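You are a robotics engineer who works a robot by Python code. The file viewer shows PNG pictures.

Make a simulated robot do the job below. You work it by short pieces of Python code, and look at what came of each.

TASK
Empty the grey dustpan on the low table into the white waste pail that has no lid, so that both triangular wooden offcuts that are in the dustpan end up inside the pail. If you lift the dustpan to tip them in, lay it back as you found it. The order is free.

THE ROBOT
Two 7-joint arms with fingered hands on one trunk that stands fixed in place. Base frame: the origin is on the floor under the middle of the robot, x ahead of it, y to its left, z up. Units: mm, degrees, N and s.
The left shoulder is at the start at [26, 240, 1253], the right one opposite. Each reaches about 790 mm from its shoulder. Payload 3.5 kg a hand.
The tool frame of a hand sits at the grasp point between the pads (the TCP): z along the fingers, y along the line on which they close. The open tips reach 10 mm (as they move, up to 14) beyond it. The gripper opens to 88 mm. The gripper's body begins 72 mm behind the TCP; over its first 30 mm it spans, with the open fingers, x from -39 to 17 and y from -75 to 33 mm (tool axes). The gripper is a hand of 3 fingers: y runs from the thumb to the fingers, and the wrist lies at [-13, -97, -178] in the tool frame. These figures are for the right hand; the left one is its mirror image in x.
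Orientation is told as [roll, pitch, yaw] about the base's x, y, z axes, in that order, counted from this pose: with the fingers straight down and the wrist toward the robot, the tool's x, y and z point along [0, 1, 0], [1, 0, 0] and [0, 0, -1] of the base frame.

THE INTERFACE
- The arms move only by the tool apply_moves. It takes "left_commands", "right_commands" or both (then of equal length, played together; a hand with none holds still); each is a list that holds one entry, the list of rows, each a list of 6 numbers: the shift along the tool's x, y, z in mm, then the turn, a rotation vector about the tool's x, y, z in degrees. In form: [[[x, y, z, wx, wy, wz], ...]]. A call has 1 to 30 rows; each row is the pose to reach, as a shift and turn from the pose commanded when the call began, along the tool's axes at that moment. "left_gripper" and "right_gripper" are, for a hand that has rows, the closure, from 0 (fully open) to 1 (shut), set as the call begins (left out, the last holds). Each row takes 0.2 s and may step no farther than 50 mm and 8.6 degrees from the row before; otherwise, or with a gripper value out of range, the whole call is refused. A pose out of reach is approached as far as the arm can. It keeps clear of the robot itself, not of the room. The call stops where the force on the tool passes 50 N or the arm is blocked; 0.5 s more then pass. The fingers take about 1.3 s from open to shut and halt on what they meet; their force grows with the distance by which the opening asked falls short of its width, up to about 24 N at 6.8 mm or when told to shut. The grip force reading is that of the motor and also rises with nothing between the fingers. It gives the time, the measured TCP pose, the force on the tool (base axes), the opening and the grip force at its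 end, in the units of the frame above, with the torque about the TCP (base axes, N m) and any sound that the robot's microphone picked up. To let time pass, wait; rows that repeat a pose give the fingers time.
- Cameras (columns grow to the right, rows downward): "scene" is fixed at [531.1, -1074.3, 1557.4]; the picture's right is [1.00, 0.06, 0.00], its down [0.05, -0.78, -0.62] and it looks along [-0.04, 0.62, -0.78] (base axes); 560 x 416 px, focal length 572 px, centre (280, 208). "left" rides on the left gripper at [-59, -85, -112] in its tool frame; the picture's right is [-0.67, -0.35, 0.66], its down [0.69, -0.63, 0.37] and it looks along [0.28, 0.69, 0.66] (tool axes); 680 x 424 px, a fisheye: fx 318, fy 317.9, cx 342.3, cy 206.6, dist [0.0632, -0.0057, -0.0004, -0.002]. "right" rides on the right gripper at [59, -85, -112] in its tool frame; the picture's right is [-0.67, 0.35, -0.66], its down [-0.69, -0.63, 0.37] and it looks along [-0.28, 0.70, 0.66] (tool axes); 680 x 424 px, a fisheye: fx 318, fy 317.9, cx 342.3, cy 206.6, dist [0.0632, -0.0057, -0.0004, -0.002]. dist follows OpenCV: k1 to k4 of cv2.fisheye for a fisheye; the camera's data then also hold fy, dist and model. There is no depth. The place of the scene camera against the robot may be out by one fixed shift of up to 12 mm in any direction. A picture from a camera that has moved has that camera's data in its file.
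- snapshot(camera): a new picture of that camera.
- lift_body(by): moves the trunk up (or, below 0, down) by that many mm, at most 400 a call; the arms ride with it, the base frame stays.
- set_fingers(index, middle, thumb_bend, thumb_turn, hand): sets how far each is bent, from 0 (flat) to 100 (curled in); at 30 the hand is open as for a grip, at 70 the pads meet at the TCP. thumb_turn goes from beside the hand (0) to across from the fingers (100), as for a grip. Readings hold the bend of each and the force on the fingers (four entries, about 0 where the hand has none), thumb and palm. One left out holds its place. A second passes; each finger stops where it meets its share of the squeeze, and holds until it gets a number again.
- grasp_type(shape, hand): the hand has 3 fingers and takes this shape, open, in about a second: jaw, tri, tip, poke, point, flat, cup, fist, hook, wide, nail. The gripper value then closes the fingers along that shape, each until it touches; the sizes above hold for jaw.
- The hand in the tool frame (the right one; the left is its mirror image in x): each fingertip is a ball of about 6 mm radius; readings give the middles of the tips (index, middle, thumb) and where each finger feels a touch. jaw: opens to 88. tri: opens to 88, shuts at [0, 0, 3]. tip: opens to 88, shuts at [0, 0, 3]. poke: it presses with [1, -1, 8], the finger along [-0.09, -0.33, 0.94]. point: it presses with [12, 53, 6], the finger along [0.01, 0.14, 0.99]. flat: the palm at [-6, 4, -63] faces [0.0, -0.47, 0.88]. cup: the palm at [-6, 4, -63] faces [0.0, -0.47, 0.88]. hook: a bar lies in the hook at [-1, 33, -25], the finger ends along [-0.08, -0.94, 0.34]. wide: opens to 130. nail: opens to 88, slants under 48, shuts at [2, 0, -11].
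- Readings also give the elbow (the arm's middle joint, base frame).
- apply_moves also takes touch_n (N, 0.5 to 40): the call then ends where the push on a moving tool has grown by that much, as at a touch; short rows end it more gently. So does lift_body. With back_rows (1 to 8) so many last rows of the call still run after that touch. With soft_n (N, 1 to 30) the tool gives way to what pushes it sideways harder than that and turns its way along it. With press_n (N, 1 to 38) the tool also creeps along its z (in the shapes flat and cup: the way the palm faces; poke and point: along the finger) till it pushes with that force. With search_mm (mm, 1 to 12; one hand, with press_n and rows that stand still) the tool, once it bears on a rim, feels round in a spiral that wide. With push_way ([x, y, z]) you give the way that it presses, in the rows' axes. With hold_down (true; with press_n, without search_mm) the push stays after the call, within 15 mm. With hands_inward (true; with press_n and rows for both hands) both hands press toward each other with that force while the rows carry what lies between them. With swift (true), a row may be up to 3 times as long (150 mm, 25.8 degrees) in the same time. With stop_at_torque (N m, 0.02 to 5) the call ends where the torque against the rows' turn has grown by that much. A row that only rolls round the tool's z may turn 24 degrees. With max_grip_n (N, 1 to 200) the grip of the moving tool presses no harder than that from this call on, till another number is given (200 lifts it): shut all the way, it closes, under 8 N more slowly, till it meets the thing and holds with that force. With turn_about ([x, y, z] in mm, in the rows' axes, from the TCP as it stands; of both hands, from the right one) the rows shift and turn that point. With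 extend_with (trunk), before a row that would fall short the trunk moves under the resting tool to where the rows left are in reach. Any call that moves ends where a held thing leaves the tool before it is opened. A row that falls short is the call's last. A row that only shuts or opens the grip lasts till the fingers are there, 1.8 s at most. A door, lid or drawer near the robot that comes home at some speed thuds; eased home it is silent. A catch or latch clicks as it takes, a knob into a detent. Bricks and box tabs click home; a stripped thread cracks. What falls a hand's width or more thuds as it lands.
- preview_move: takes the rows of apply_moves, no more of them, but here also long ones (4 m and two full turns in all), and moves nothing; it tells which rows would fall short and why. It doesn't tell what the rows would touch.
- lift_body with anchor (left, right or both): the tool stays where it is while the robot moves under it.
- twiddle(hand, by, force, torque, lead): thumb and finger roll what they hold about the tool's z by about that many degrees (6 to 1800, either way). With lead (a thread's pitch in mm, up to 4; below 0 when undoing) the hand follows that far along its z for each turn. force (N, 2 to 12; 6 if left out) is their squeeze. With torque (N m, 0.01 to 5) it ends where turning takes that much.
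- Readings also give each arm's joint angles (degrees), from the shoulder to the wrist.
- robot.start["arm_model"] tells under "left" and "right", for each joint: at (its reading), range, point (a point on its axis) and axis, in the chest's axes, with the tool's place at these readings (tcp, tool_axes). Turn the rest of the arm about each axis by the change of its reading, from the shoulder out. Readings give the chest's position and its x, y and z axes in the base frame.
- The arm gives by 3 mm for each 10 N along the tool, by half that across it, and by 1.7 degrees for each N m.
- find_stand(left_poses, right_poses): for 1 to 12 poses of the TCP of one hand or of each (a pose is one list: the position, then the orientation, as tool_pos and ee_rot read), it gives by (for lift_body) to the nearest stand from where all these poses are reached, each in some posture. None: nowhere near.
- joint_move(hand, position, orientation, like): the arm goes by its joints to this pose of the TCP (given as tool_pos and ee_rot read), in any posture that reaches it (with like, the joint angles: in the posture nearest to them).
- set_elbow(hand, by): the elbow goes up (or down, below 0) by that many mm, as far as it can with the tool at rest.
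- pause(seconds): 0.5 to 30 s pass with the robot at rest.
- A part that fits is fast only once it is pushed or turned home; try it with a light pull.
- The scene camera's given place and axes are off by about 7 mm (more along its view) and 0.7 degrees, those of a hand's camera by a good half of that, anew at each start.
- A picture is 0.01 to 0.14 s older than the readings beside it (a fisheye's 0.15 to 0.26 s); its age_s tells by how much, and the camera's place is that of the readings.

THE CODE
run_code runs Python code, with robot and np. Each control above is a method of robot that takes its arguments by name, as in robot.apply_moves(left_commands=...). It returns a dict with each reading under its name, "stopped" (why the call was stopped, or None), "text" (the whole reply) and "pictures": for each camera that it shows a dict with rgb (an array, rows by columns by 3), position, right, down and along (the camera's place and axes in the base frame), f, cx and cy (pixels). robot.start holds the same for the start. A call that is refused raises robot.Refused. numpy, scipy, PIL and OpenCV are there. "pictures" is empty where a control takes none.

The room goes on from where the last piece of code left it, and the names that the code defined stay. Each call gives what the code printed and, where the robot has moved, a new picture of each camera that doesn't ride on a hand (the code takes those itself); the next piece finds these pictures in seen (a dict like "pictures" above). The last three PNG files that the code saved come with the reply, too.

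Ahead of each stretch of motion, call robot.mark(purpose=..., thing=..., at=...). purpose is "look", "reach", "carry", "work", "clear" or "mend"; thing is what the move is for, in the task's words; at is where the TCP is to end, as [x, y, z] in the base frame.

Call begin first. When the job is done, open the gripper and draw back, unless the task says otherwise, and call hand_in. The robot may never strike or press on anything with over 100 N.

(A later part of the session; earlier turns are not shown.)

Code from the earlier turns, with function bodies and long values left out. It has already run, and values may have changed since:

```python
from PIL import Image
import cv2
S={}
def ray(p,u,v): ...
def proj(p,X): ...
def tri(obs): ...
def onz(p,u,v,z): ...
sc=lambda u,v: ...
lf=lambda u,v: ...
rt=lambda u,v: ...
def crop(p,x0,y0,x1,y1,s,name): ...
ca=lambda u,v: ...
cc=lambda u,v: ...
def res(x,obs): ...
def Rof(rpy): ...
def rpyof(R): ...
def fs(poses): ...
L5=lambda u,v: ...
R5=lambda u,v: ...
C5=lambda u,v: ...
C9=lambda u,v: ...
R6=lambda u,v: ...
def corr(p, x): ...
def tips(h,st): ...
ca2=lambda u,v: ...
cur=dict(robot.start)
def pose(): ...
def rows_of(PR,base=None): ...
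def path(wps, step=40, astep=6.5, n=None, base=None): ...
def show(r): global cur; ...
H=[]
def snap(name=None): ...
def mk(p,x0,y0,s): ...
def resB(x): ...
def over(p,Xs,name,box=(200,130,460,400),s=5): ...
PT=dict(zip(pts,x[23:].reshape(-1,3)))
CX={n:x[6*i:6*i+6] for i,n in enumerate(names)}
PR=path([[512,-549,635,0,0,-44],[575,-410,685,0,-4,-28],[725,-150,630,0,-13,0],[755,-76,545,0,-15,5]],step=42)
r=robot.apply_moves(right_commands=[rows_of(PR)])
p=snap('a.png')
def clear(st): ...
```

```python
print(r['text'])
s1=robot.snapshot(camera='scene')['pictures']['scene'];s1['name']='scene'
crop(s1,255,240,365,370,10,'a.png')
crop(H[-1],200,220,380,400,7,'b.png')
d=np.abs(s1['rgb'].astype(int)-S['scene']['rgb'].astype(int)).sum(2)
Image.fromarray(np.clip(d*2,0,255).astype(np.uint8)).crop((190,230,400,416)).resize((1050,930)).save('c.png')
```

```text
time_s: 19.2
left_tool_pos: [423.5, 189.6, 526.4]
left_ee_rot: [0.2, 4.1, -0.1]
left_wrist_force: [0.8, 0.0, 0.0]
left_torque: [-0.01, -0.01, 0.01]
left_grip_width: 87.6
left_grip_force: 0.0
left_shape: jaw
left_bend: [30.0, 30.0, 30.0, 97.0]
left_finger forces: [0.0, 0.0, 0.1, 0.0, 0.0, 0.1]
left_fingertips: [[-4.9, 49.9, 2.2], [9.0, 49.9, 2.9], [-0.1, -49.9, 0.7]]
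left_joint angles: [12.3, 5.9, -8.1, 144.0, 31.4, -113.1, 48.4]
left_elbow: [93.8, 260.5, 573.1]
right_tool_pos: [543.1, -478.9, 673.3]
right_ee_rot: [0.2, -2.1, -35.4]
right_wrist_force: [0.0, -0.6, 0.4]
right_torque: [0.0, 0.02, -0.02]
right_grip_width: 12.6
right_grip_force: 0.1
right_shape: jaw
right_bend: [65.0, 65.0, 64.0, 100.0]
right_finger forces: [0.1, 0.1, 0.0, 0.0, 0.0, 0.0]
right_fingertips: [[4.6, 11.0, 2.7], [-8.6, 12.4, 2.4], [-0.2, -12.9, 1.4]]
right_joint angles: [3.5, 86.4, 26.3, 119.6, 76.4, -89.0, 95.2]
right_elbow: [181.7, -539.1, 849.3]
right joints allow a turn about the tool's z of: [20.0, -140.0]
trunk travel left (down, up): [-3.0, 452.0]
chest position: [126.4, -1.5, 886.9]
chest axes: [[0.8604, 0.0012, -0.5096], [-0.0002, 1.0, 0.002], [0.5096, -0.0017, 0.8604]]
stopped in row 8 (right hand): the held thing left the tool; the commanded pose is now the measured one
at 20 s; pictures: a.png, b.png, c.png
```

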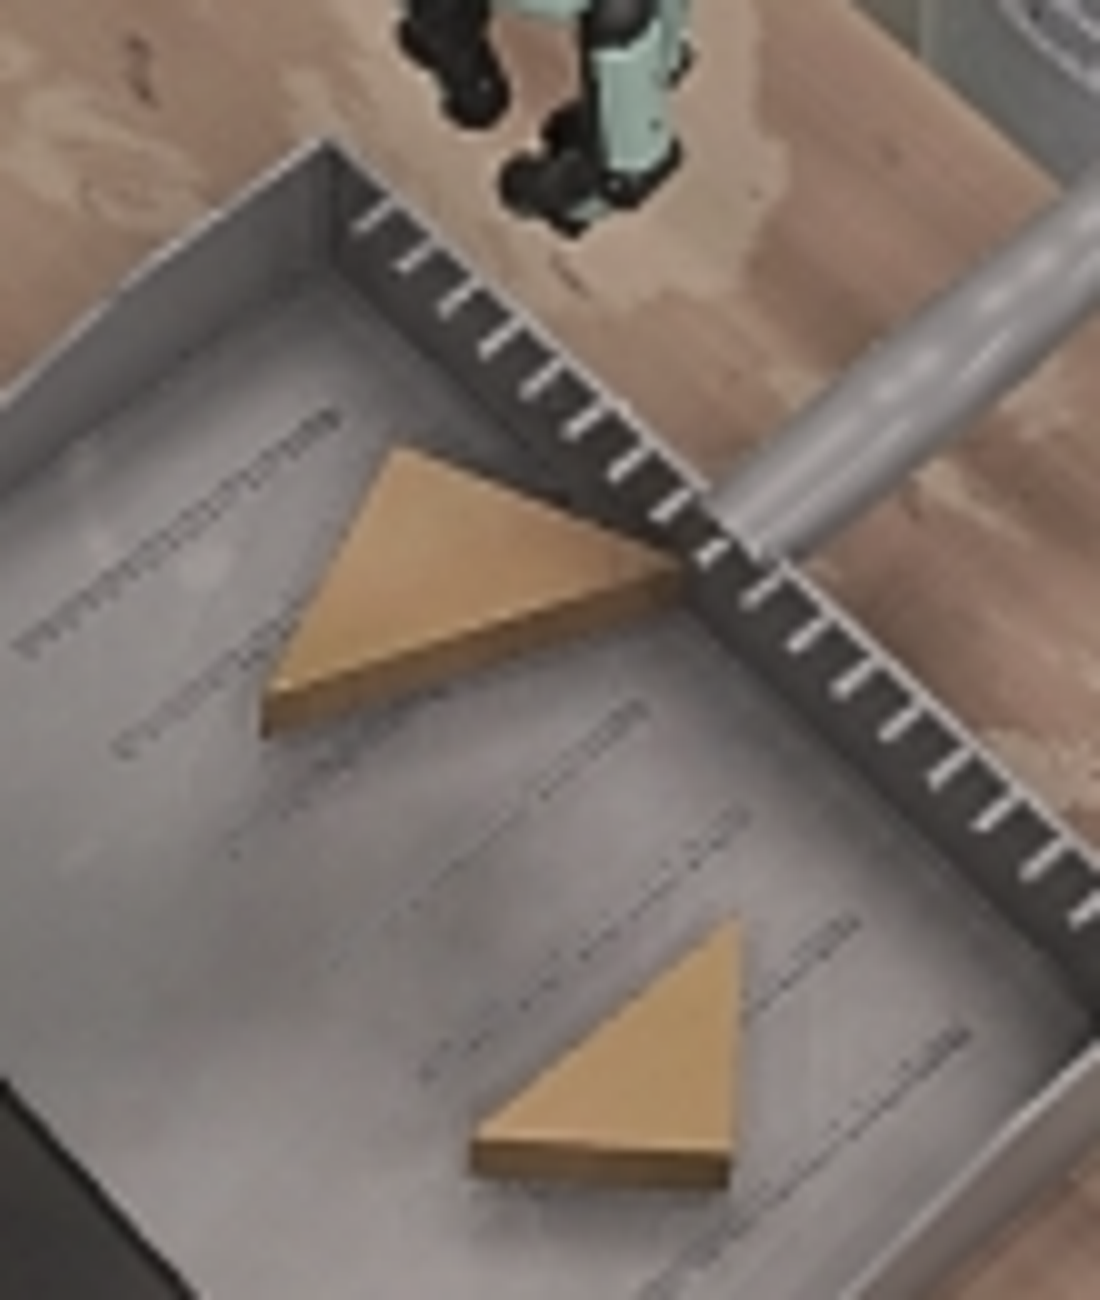

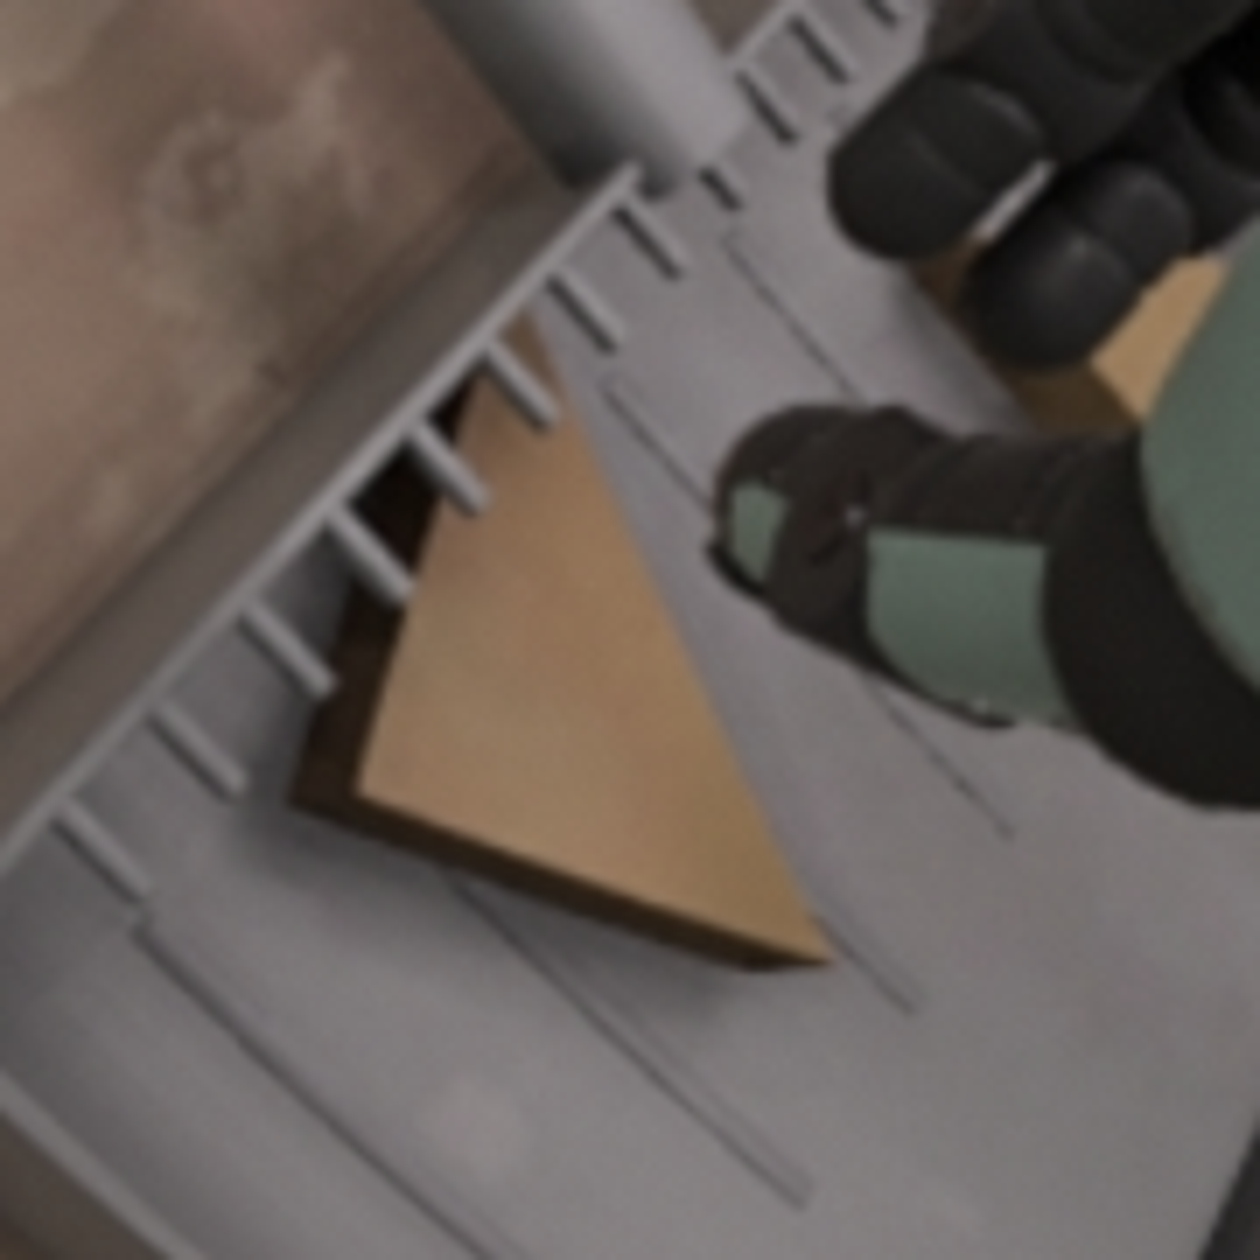

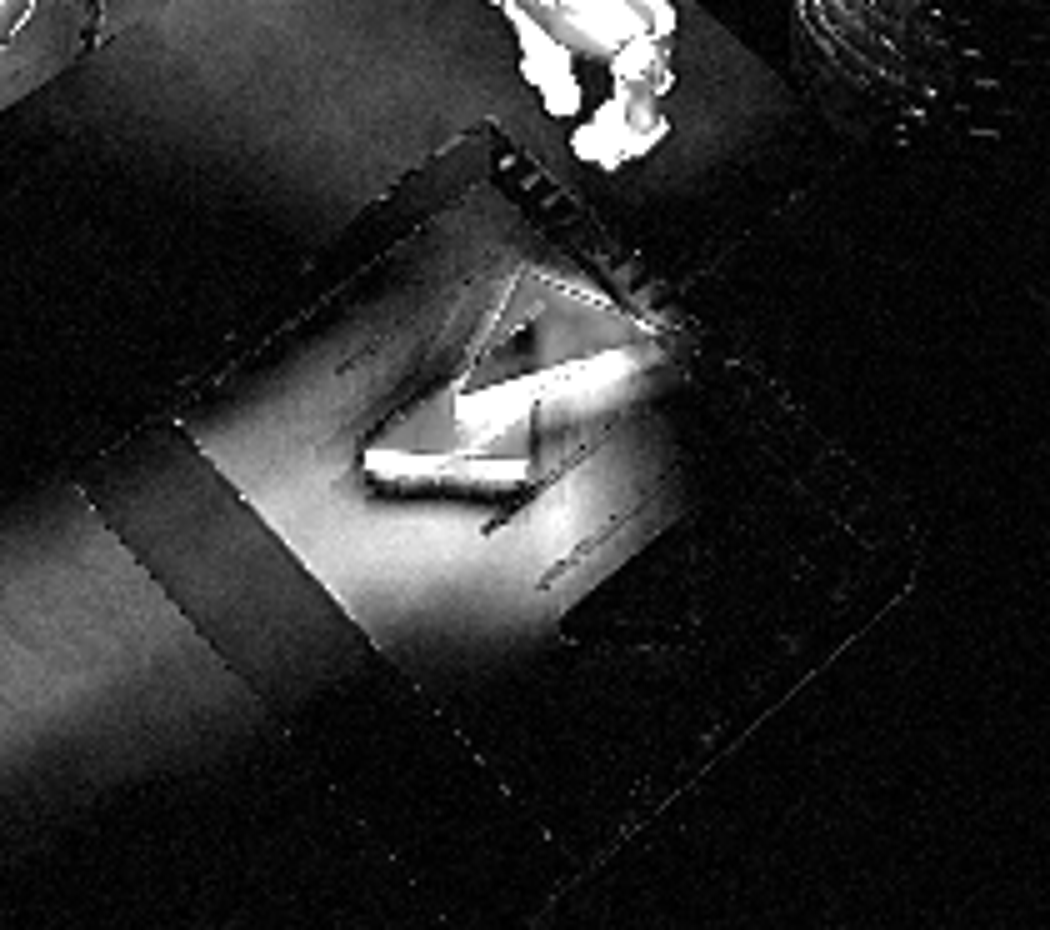

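```python
print(len(H))
h4=mk(H[4],200,130,5)
c4=corr(H[4],CX['right']);st4=H[4]['st'];p4=np.array(st4['right_tool_pos']);R4=Rof(st4['right_ee_rot'])
for k,q,z in [('A2',(222,521),573.3),('A1',(797,520),573.3),('A0',(945,1146),573.3),('A2b',(138,582),555.5),('A0b',(818,1152),555.5),('B2',(761,5),573.3),('B1',(997,74),573.5),('B2b',(673,72),555.5)]:
    X=onz(c4,*h4(*q)[1:],z);print(k,X,'before',PT.get(k),'tool',R4.T@(X-p4))
c5=corr(H[5],CX['right']);h5=mk(c5,200,220,7);sa=mk(corr(s1,CX['scene']),255,240,10)
print(tri([sa(396,445),h5(357,796)]),tri([sa(262,695),h5(835,963)]),tri([sa(262,738),h5(750,970)]))
print([onz(*sa(*q),573.3) for q in [(396,445),(262,695),(688,566)]])
print([onz(*h5(*q),573.3) for q in [(357,796),(835,963),(512,275)]],onz(*h5(287,803),555.5))
```

```text
6
A2 [ 526.59 -504.56  573.3 ] before [ 527.97 -506.59  573.36] tool [ 43.23 -22.28  -7.14]
A1 [ 525.66 -566.98  573.3 ] before [ 528.14 -569.18  573.23] tool [-1.86 20.89 -7.06]
A0 [ 462.87 -565.96  573.3 ] before [ 464.9  -569.25  571.  ] tool [-45.21 -24.54  -7.14]
A2b [ 526.8  -505.02  555.5 ] before [ 526.78 -504.61  562.17] tool [ 43.06 -21.84  10.66]
A0b [ 462.81 -566.64  555.5 ] before None tool [-45.74 -24.13  10.66]
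B2 [ 590.23 -583.68  573.3 ] before [ 591.84 -584.52  573.05] tool [31.58 78.59 -6.96]
B1 [ 590.49 -631.7   573.5 ] before [ 591.43 -632.35  573.74] tool [ -2.42 112.49  -7.1 ]
B2b [ 591.13 -585.01  555.5 ] before [ 592.4  -585.38  555.25] tool [31.28 80.13 10.84]
(array([ 521.3, -486.8,  572.6]), [0.3, 0.3]) (array([ 499. , -544.9,  573.1]), [0.8, 0.8]) (array([ 499. , -545.1,  556.2]), [0.7, 0.7])
[array([ 521.05, -487.2 ,  573.3 ]), array([ 498.19, -544.94,  573.3 ]), array([ 579.87, -510.59,  573.3 ])]
[array([ 521.51, -486.38,  573.3 ]), array([ 499.72, -544.71,  573.3 ]), array([ 579.11, -509.09,  573.3 ])] [ 522.18 -486.88  555.5 ]
at 20 s; pictures: none, as the robot has not moved
```

```python
robot.mark(purpose='reach',thing='smaller triangular wooden offcut',at=[581.3,-619.9,565.5])
PR=path([[574,-595,650,0,0,-43],[581.3,-619.9,610,0,0,-44.7],[581.3,-619.9,587,0,0,-44.7]],step=32)
print(robot.preview_move(right_commands=[rows_of(PR)])['text'])
r=robot.apply_moves(right_commands=[rows_of(PR)],right_gripper=0.38);show(r)
p=snap();over(p,[PT[k] for k in ['B0','B1','B2']]+list(tips('right',cur)),'a.png')
```

```text
every row is in reach
right fingertips at the last pose, as now bent (base frame): [[589.0, -622.0, 585.0], [579.0, -632.0, 585.0], [574.0, -615.0, 586.0]]
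stopped None
time_s 22.6
right_tool_pos [580.6, -620.2, 588.4]
right_ee_rot [-0.2, 0.2, -44.7]
right_wrist_force [0.2, 0.1, 0.3]
right_torque [-0.02, 0.0, -0.02]
right_grip_width 54.4
right_grip_force 0.1
right_finger forces [0.0, 0.0, 0.0, 0.0, 0.0, 0.0]
right_fingertips [[5.5, 32.4, 4.4], [-9.2, 33.5, 3.2], [-0.2, -34.3, 2.9]]
right_joint angles [21.3, 80.4, 6.5, 85.1, 69.0, -71.0, 73.5]
right_elbow [217.2, -532.6, 804.8]
left_tool_pos [423.9, 190.1, 525.9]
chest position [128.1, -0.7, 884.5]
trunk travel left (down, up) [-3.0, 452.0]
[]
at 23 s; pictures: scene, a.png
```

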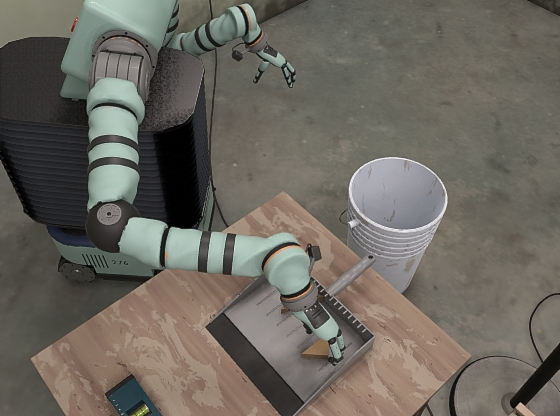

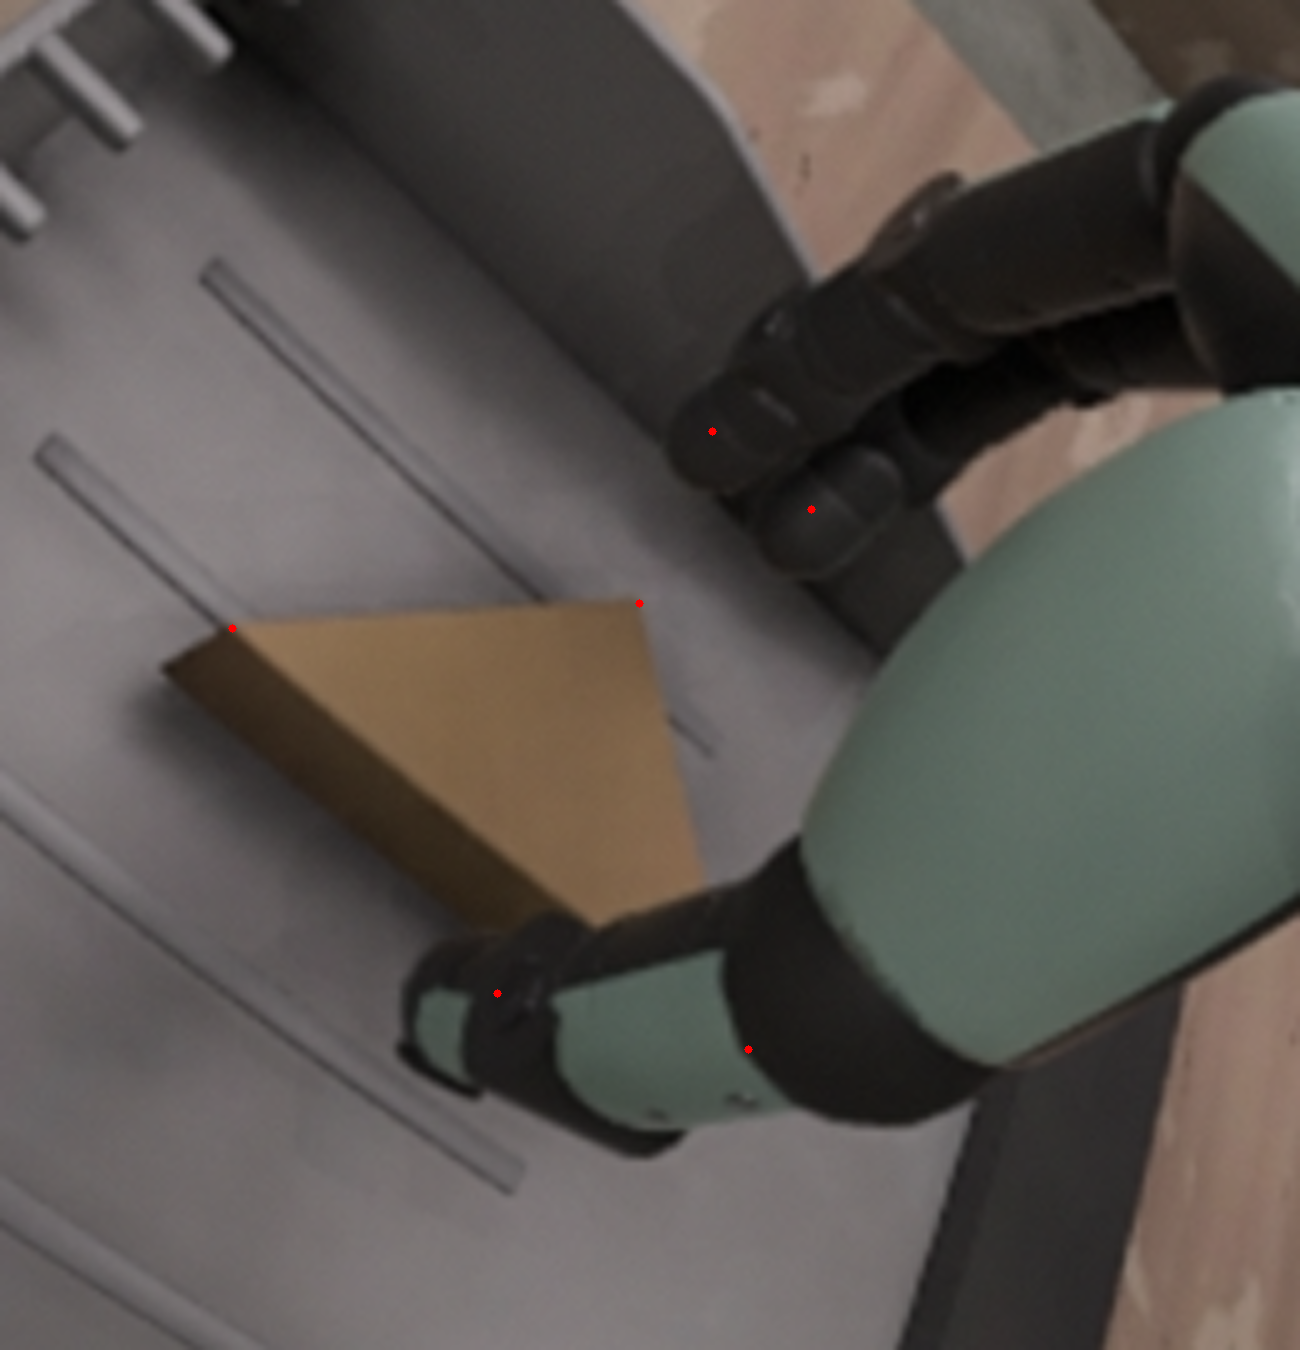

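```python
PR=path([[581.2,-619.7,565.8,0,0,-44.7]],step=8)
r=robot.apply_moves(right_commands=[rows_of(PR)],touch_n=4);show(r)
if r['stopped'] is None:
    r=robot.apply_moves(right_commands=[[[0,0,0,0,0,0]]],right_gripper=0.77,max_grip_n=5);show(r)
print(r['right_bend'])
p=snap();over(p,list(tips('right',cur)),'a.png')
```

```text
stopped None
time_s 24.2
right_tool_pos [580.5, -619.5, 565.3]
right_ee_rot [-0.2, 0.2, -44.7]
right_wrist_force [0.6, 1.0, -0.4]
right_torque [-0.04, -0.03, -0.01]
right_grip_width 54.4
right_grip_force 0.0
right_finger forces [0.1, 0.1, 0.0, 0.0, 0.1, 0.0]
right_fingertips [[5.5, 32.4, 4.4], [-9.2, 33.5, 3.2], [-0.2, -34.3, 2.9]]
right_joint angles [23.1, 77.8, 4.0, 83.3, 65.8, -69.0, 72.8]
right_elbow [217.0, -527.0, 786.4]
left_tool_pos [424.9, 190.4, 525.6]
chest position [128.1, -0.7, 884.5]
trunk travel left (down, up) [-3.0, 452.0]
[]
stopped None
time_s 25.4
right_tool_pos [580.5, -619.5, 565.3]
right_ee_rot [-0.2, 0.2, -44.7]
right_wrist_force [0.1, -0.4, 0.1]
right_torque [0.0, 0.0, 0.01]
right_grip_width 26.1
right_grip_force 5.0
right_finger forces [2.6, 2.1, 0.1, 0.0, 4.5, 0.1]
right_fingertips [[5.2, 17.8, 2.5], [-10.0, 18.9, 2.4], [-0.6, -20.1, 1.5]]
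right_joint angles [23.0, 77.8, 4.0, 83.3, 65.8, -69.0, 72.8]
right_elbow [217.0, -527.0, 786.4]
left_tool_pos [425.0, 190.3, 525.6]
chest position [128.1, -0.7, 884.5]
trunk travel left (down, up) [-3.0, 452.0]
['right_touch: [[1.2, 14.6, 2.7], [-6.8, 14.8, 2.3], [0.6, -15.9, 2.8]]']
[59.0, 59.0, 57.0, 100.0]
at 25 s; pictures: scene, a.png
```

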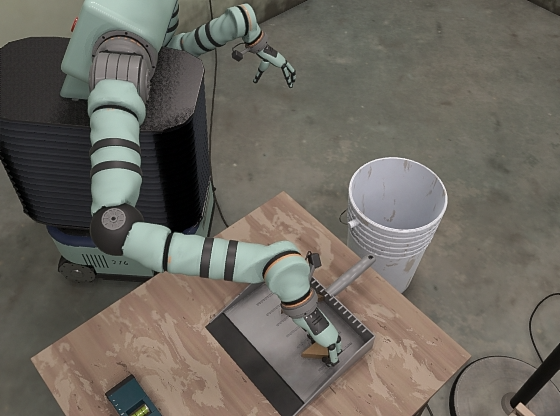

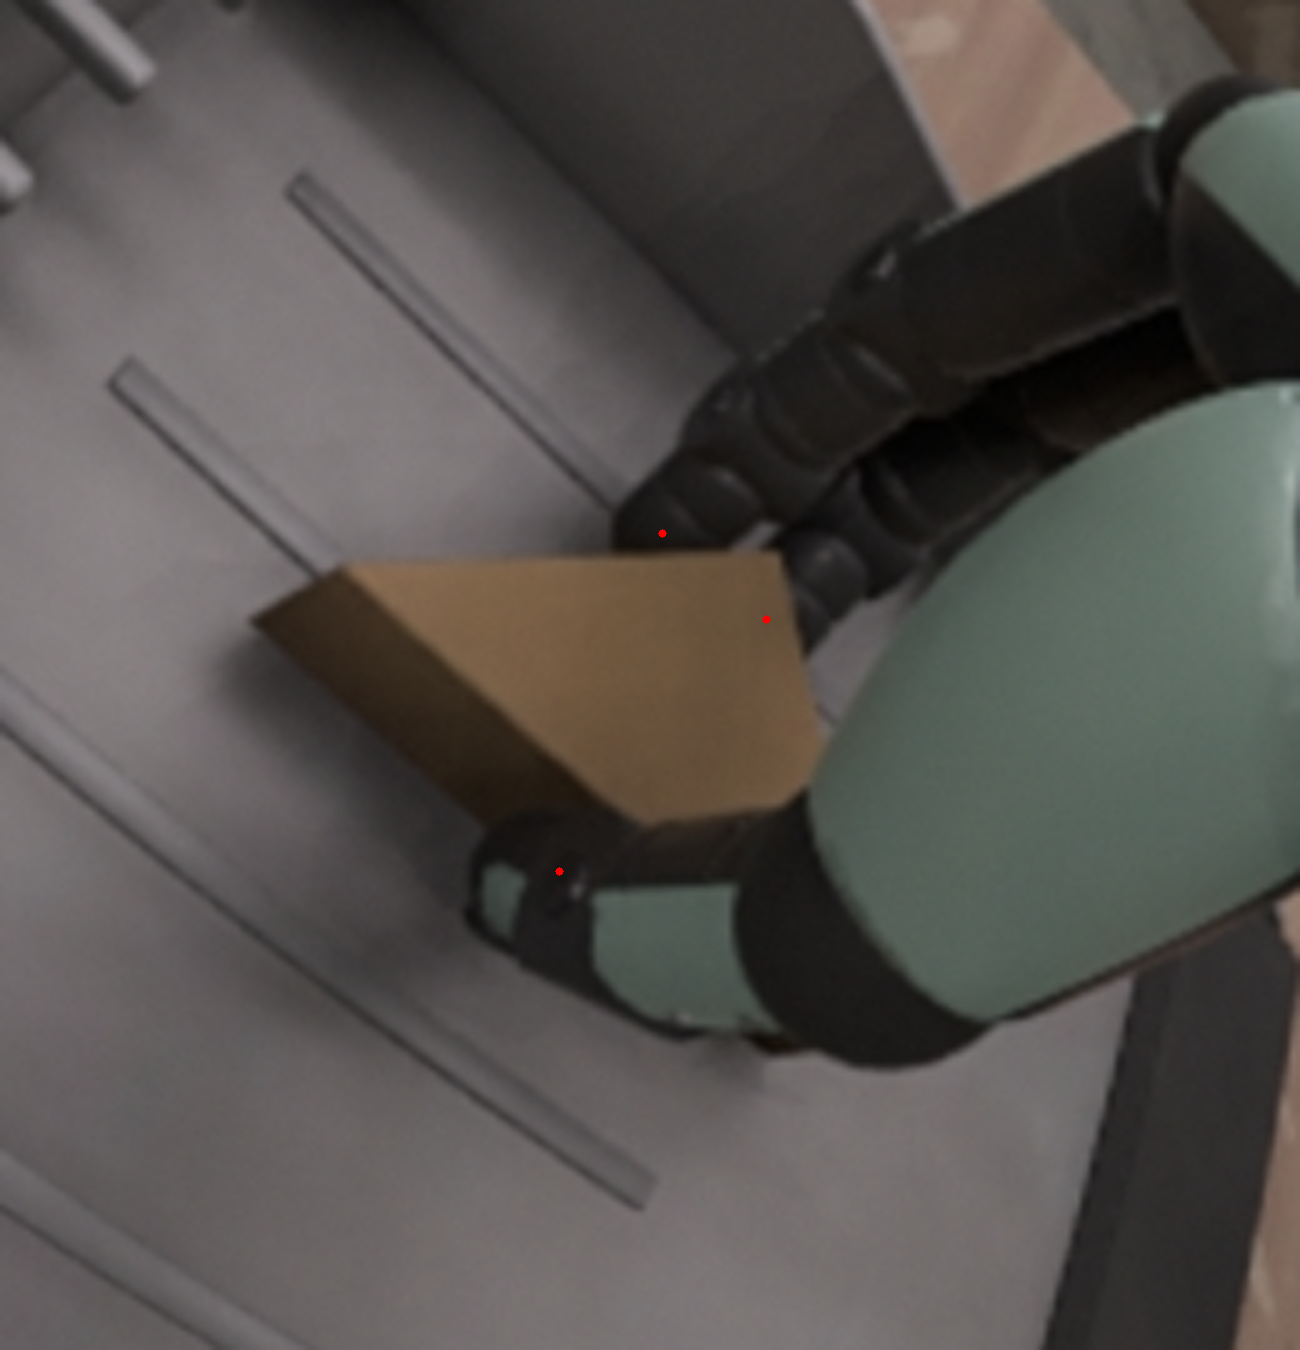

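```python
robot.mark(purpose='carry',thing='smaller triangular wooden offcut into the white waste pail',at=[755,-76,450])
def brief(r):
    global cur
    cur={**cur,**r}
    print(r['time_s'],r['stopped'],r['right_tool_pos'],'w',r['right_grip_width'],'f',r['right_grip_force'],r['right_finger forces'],r['right_fingertips'],r.get('right_touch'))
r=robot.apply_moves(right_commands=[[[0,0,-z,0,0,0] for z in (2,5,9,13,16)]]);brief(r)
p=snap();over(p,list(tips('right',cur)),'a.png')
if r['stopped'] is None:
    r=robot.pause(seconds=1.0);brief(r)
    p=snap();over(p,list(tips('right',cur)),'b.png')
```

```text
26.9 None [581.5, -620.6, 581.4] w 25.7 f 5.1 [2.9, 2.9, 0.1, 0.0, 4.8, 0.0] [[5.1, 16.9, 2.9], [-9.8, 18.2, 2.5], [-0.6, -20.1, 1.5]] [[2.0, 15.3, 3.5], [-6.4, 15.7, 2.6], [0.4, -16.1, 2.0]]
27.9 None [581.0, -621.0, 581.7] w 25.6 f 5.2 [2.9, 2.9, 0.1, 0.1, 4.7, 0.0] [[5.1, 16.9, 2.9], [-9.8, 18.2, 2.5], [1.0, -21.7, 1.5]] [[2.3, 13.5, 3.0], [-6.8, 14.6, 2.6], [1.2, -15.5, 1.5]]
at 28 s; pictures: scene, a.png, b.png
```

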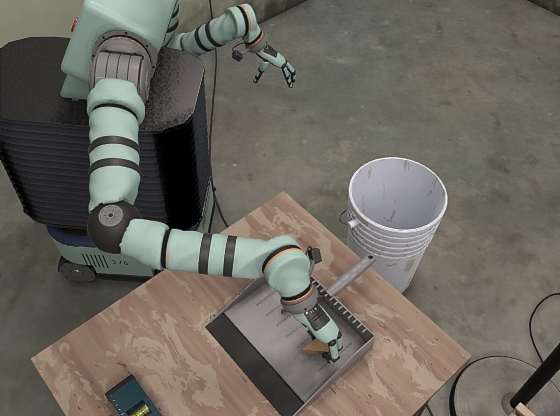

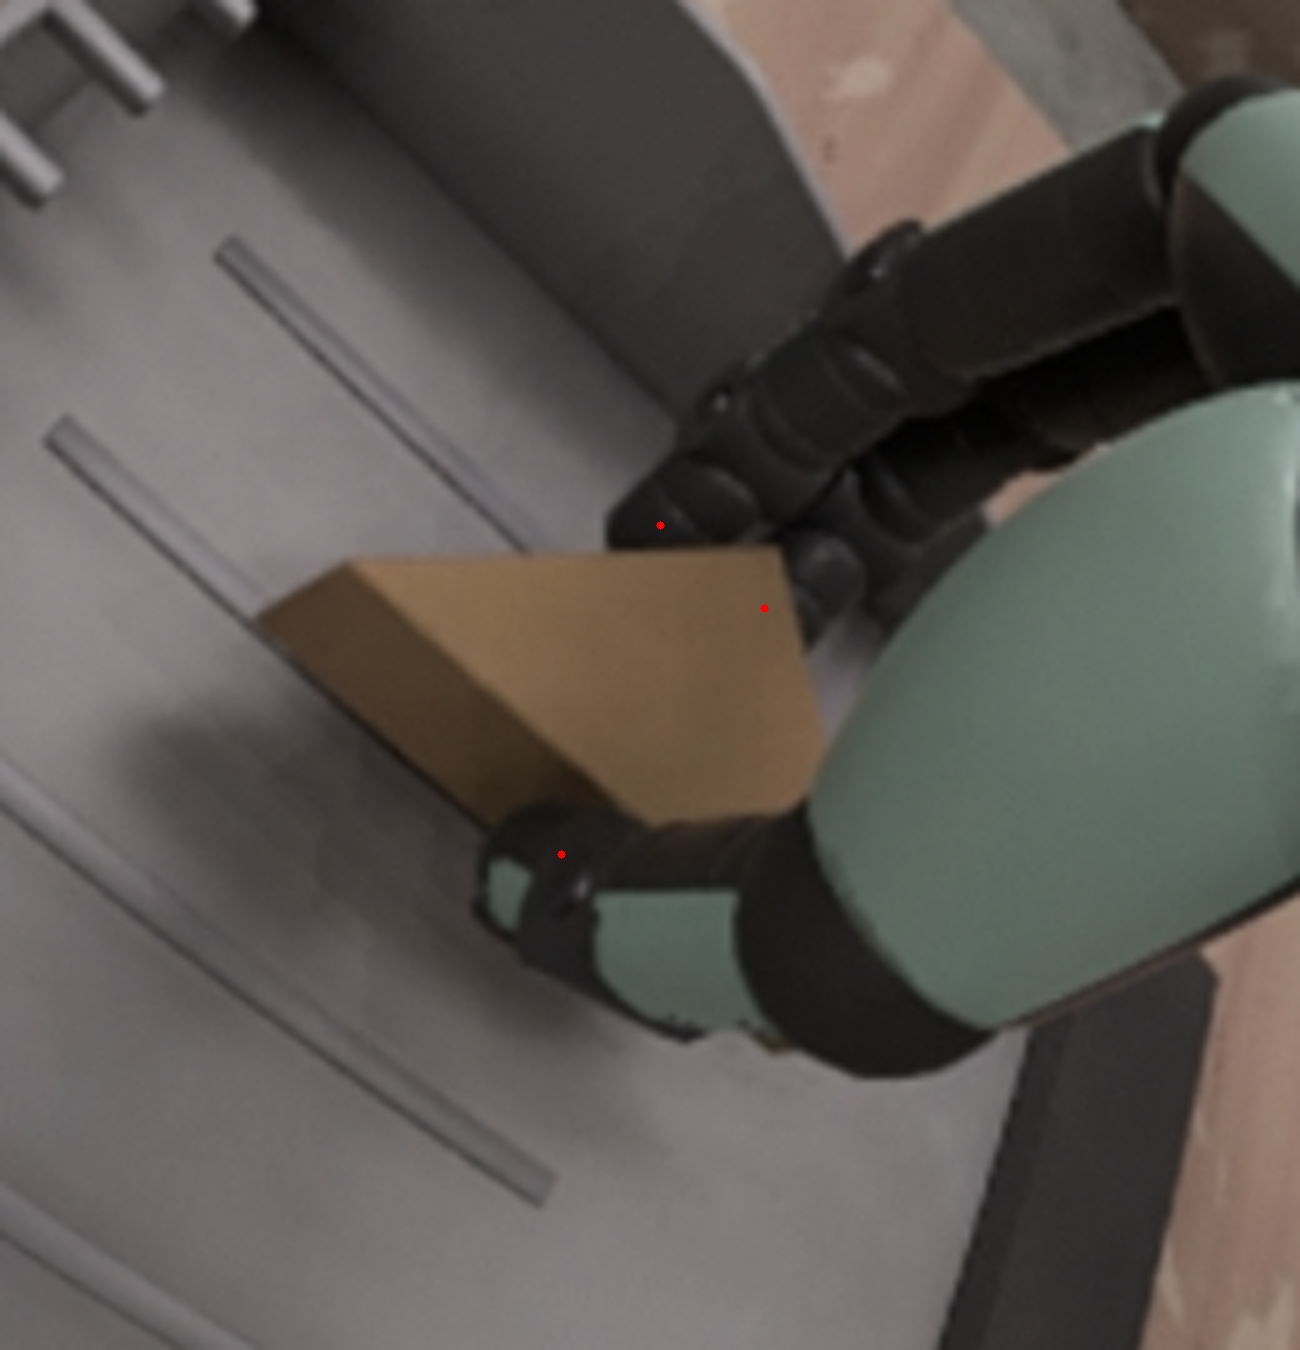

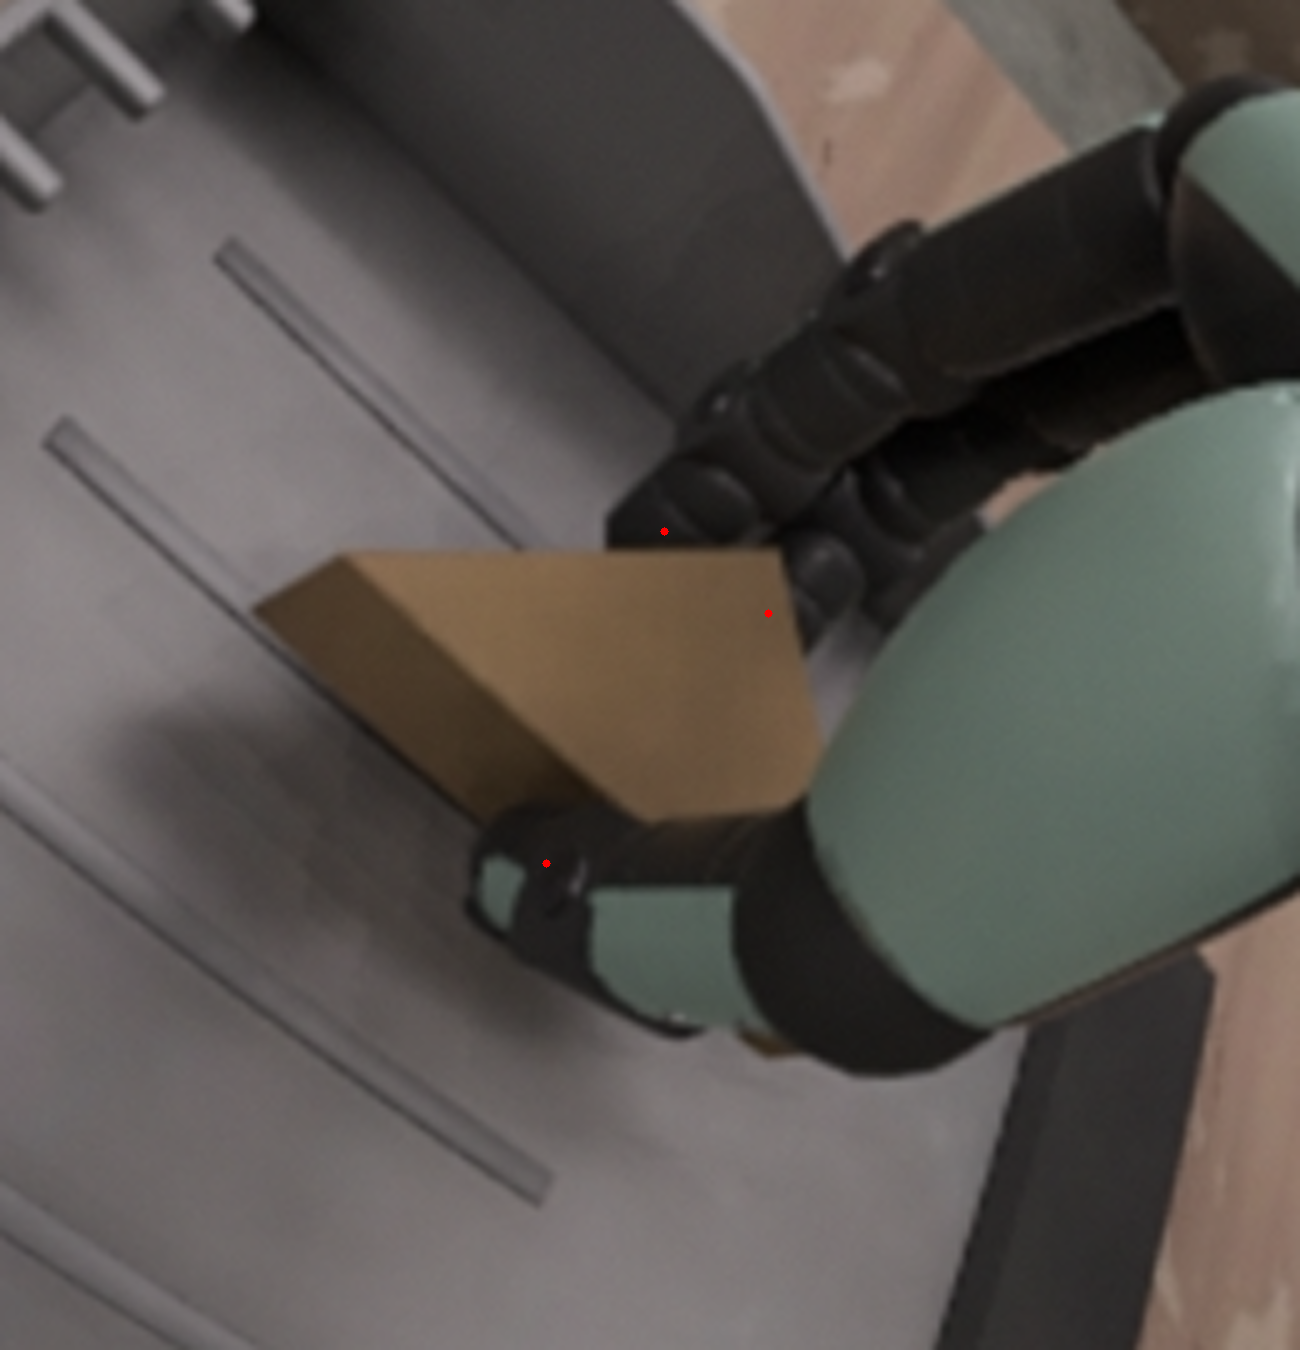

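```python
r=robot.pause(seconds=2.0);brief(r);print(r['right_bend'])
p=snap();over(p,list(tips('right',cur)),'a.png')
def corners(p):
    a=p['rgb'].astype(float)
    m=((a[...,0]-a[...,2])>35)&(a[...,0]>85)
    return m
ims=[cv2.resize(q['rgb'][210:360,230:400],None,fx=4,fy=4,interpolation=cv2.INTER_CUBIC) for q in H[-4:]]
G=[cv2.cvtColor(i,cv2.COLOR_RGB2GRAY) for i in ims]
Image.fromarray(np.clip(np.hstack([np.dstack([G[1],G[2],G[2]]),np.dstack([G[2],G[3],G[3]])])*1.6,0,255).astype(np.uint8)).save('b.png')
```

```text
29.9 None [581.0, -621.0, 581.7] w 25.6 f 5.1 [2.8, 2.9, 0.1, 0.0, 4.7, 0.0] [[5.1, 16.9, 2.9], [-9.8, 18.2, 2.5], [1.0, -21.7, 1.5]] [[2.8, 14.7, 3.2], [-6.7, 15.1, 2.9], [2.2, -16.0, 2.5]]
[59.0, 59.0, 57.0, 100.0]
at 30 s; pictures: scene, a.png, b.png
```

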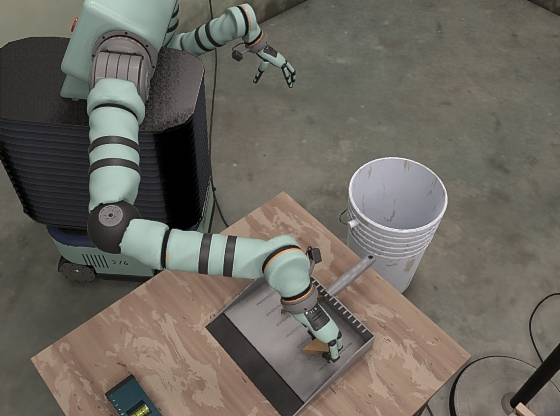

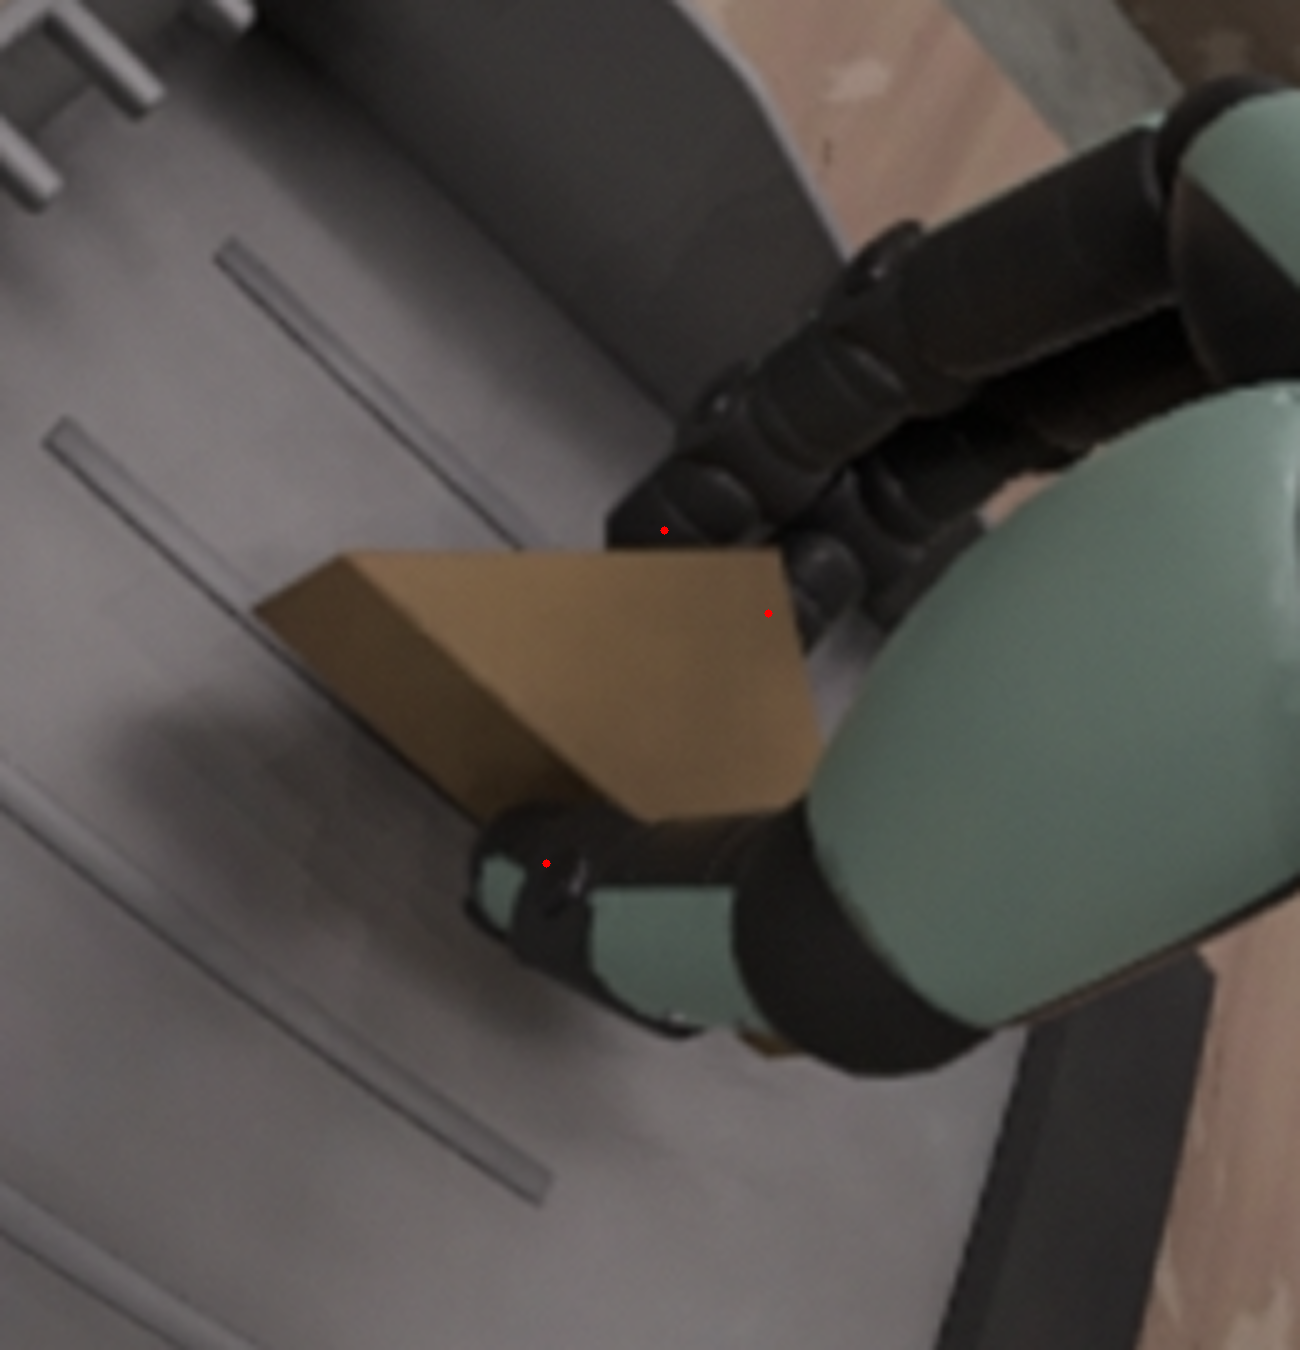

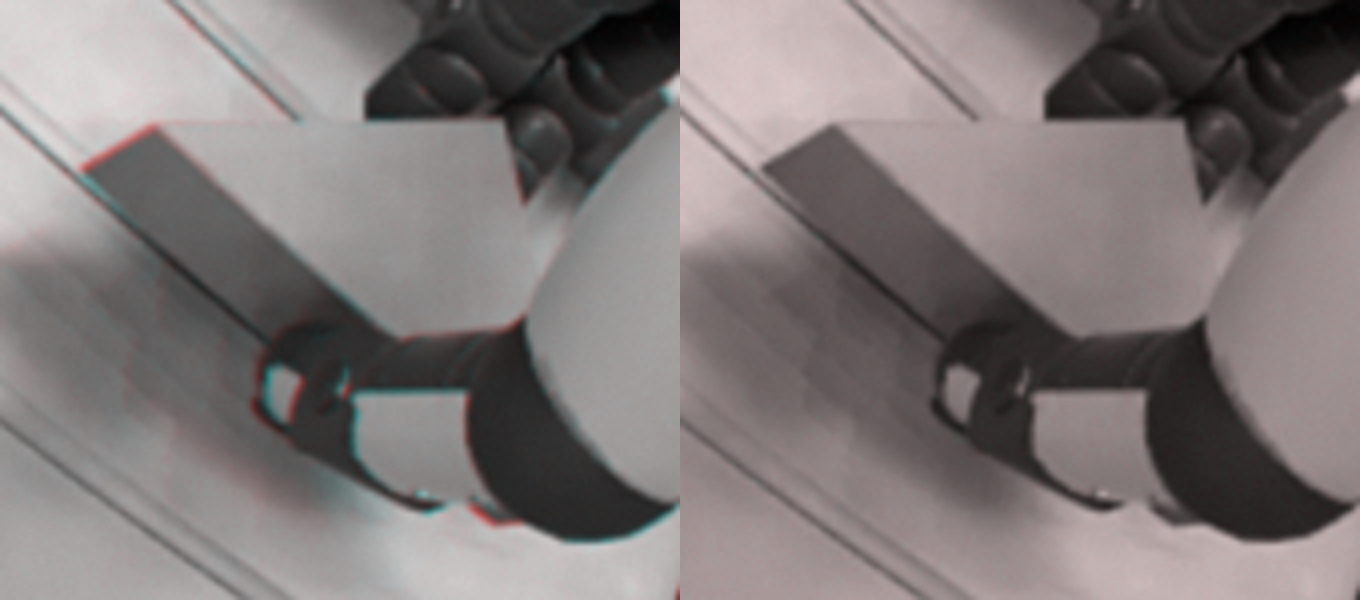

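```python
PR=path([[582,-617,638,0,0,-44],[620,-450,680,0,-4,-28],[728,-160,628,0,-13,0],[755,-76,545,0,-15,5]],step=32)
print(len(PR),robot.preview_move(right_commands=[rows_of(PR)])['text'])
r=robot.apply_moves(right_commands=[rows_of(PR)]);show(r)
p=snap('a.png');clear(cur)
```

```text
28 every row is in reach
right fingertips at the last pose, as now bent (base frame): [[774.0, -70.0, 547.0], [776.0, -84.0, 547.0], [738.0, -77.0, 538.0]]
stopped None
time_s 36.6
right_tool_pos [757.8, -78.3, 543.5]
right_ee_rot [-0.4, -15.1, 4.7]
right_wrist_force [-0.8, 0.2, -0.5]
right_torque [0.0, -0.02, 0.01]
right_grip_width 25.2
right_grip_force 4.8
right_finger forces [3.0, 3.3, 0.0, 0.0, 4.6, 0.0]
right_fingertips [[5.1, 16.9, 2.9], [-9.8, 18.2, 2.5], [0.1, -21.0, 2.2]]
right_joint angles [75.8, 32.4, -45.2, 79.7, 28.9, -69.7, 75.7]
right_elbow [416.0, -308.7, 693.1]
left_tool_pos [425.0, 190.9, 525.3]
chest position [128.0, -0.4, 886.6]
trunk travel left (down, up) [-3.0, 452.0]
['right_touch: [[1.9, 13.7, 3.5], [-6.2, 14.6, 3.0], [-0.2, -16.4, 2.3]]']
wrist [ 619.19 -101.49  690.17] elbow [ 416.  -308.7  693.1] forearm axis to table edge 142.20214694368215
at 37 s; pictures: scene, a.png
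```

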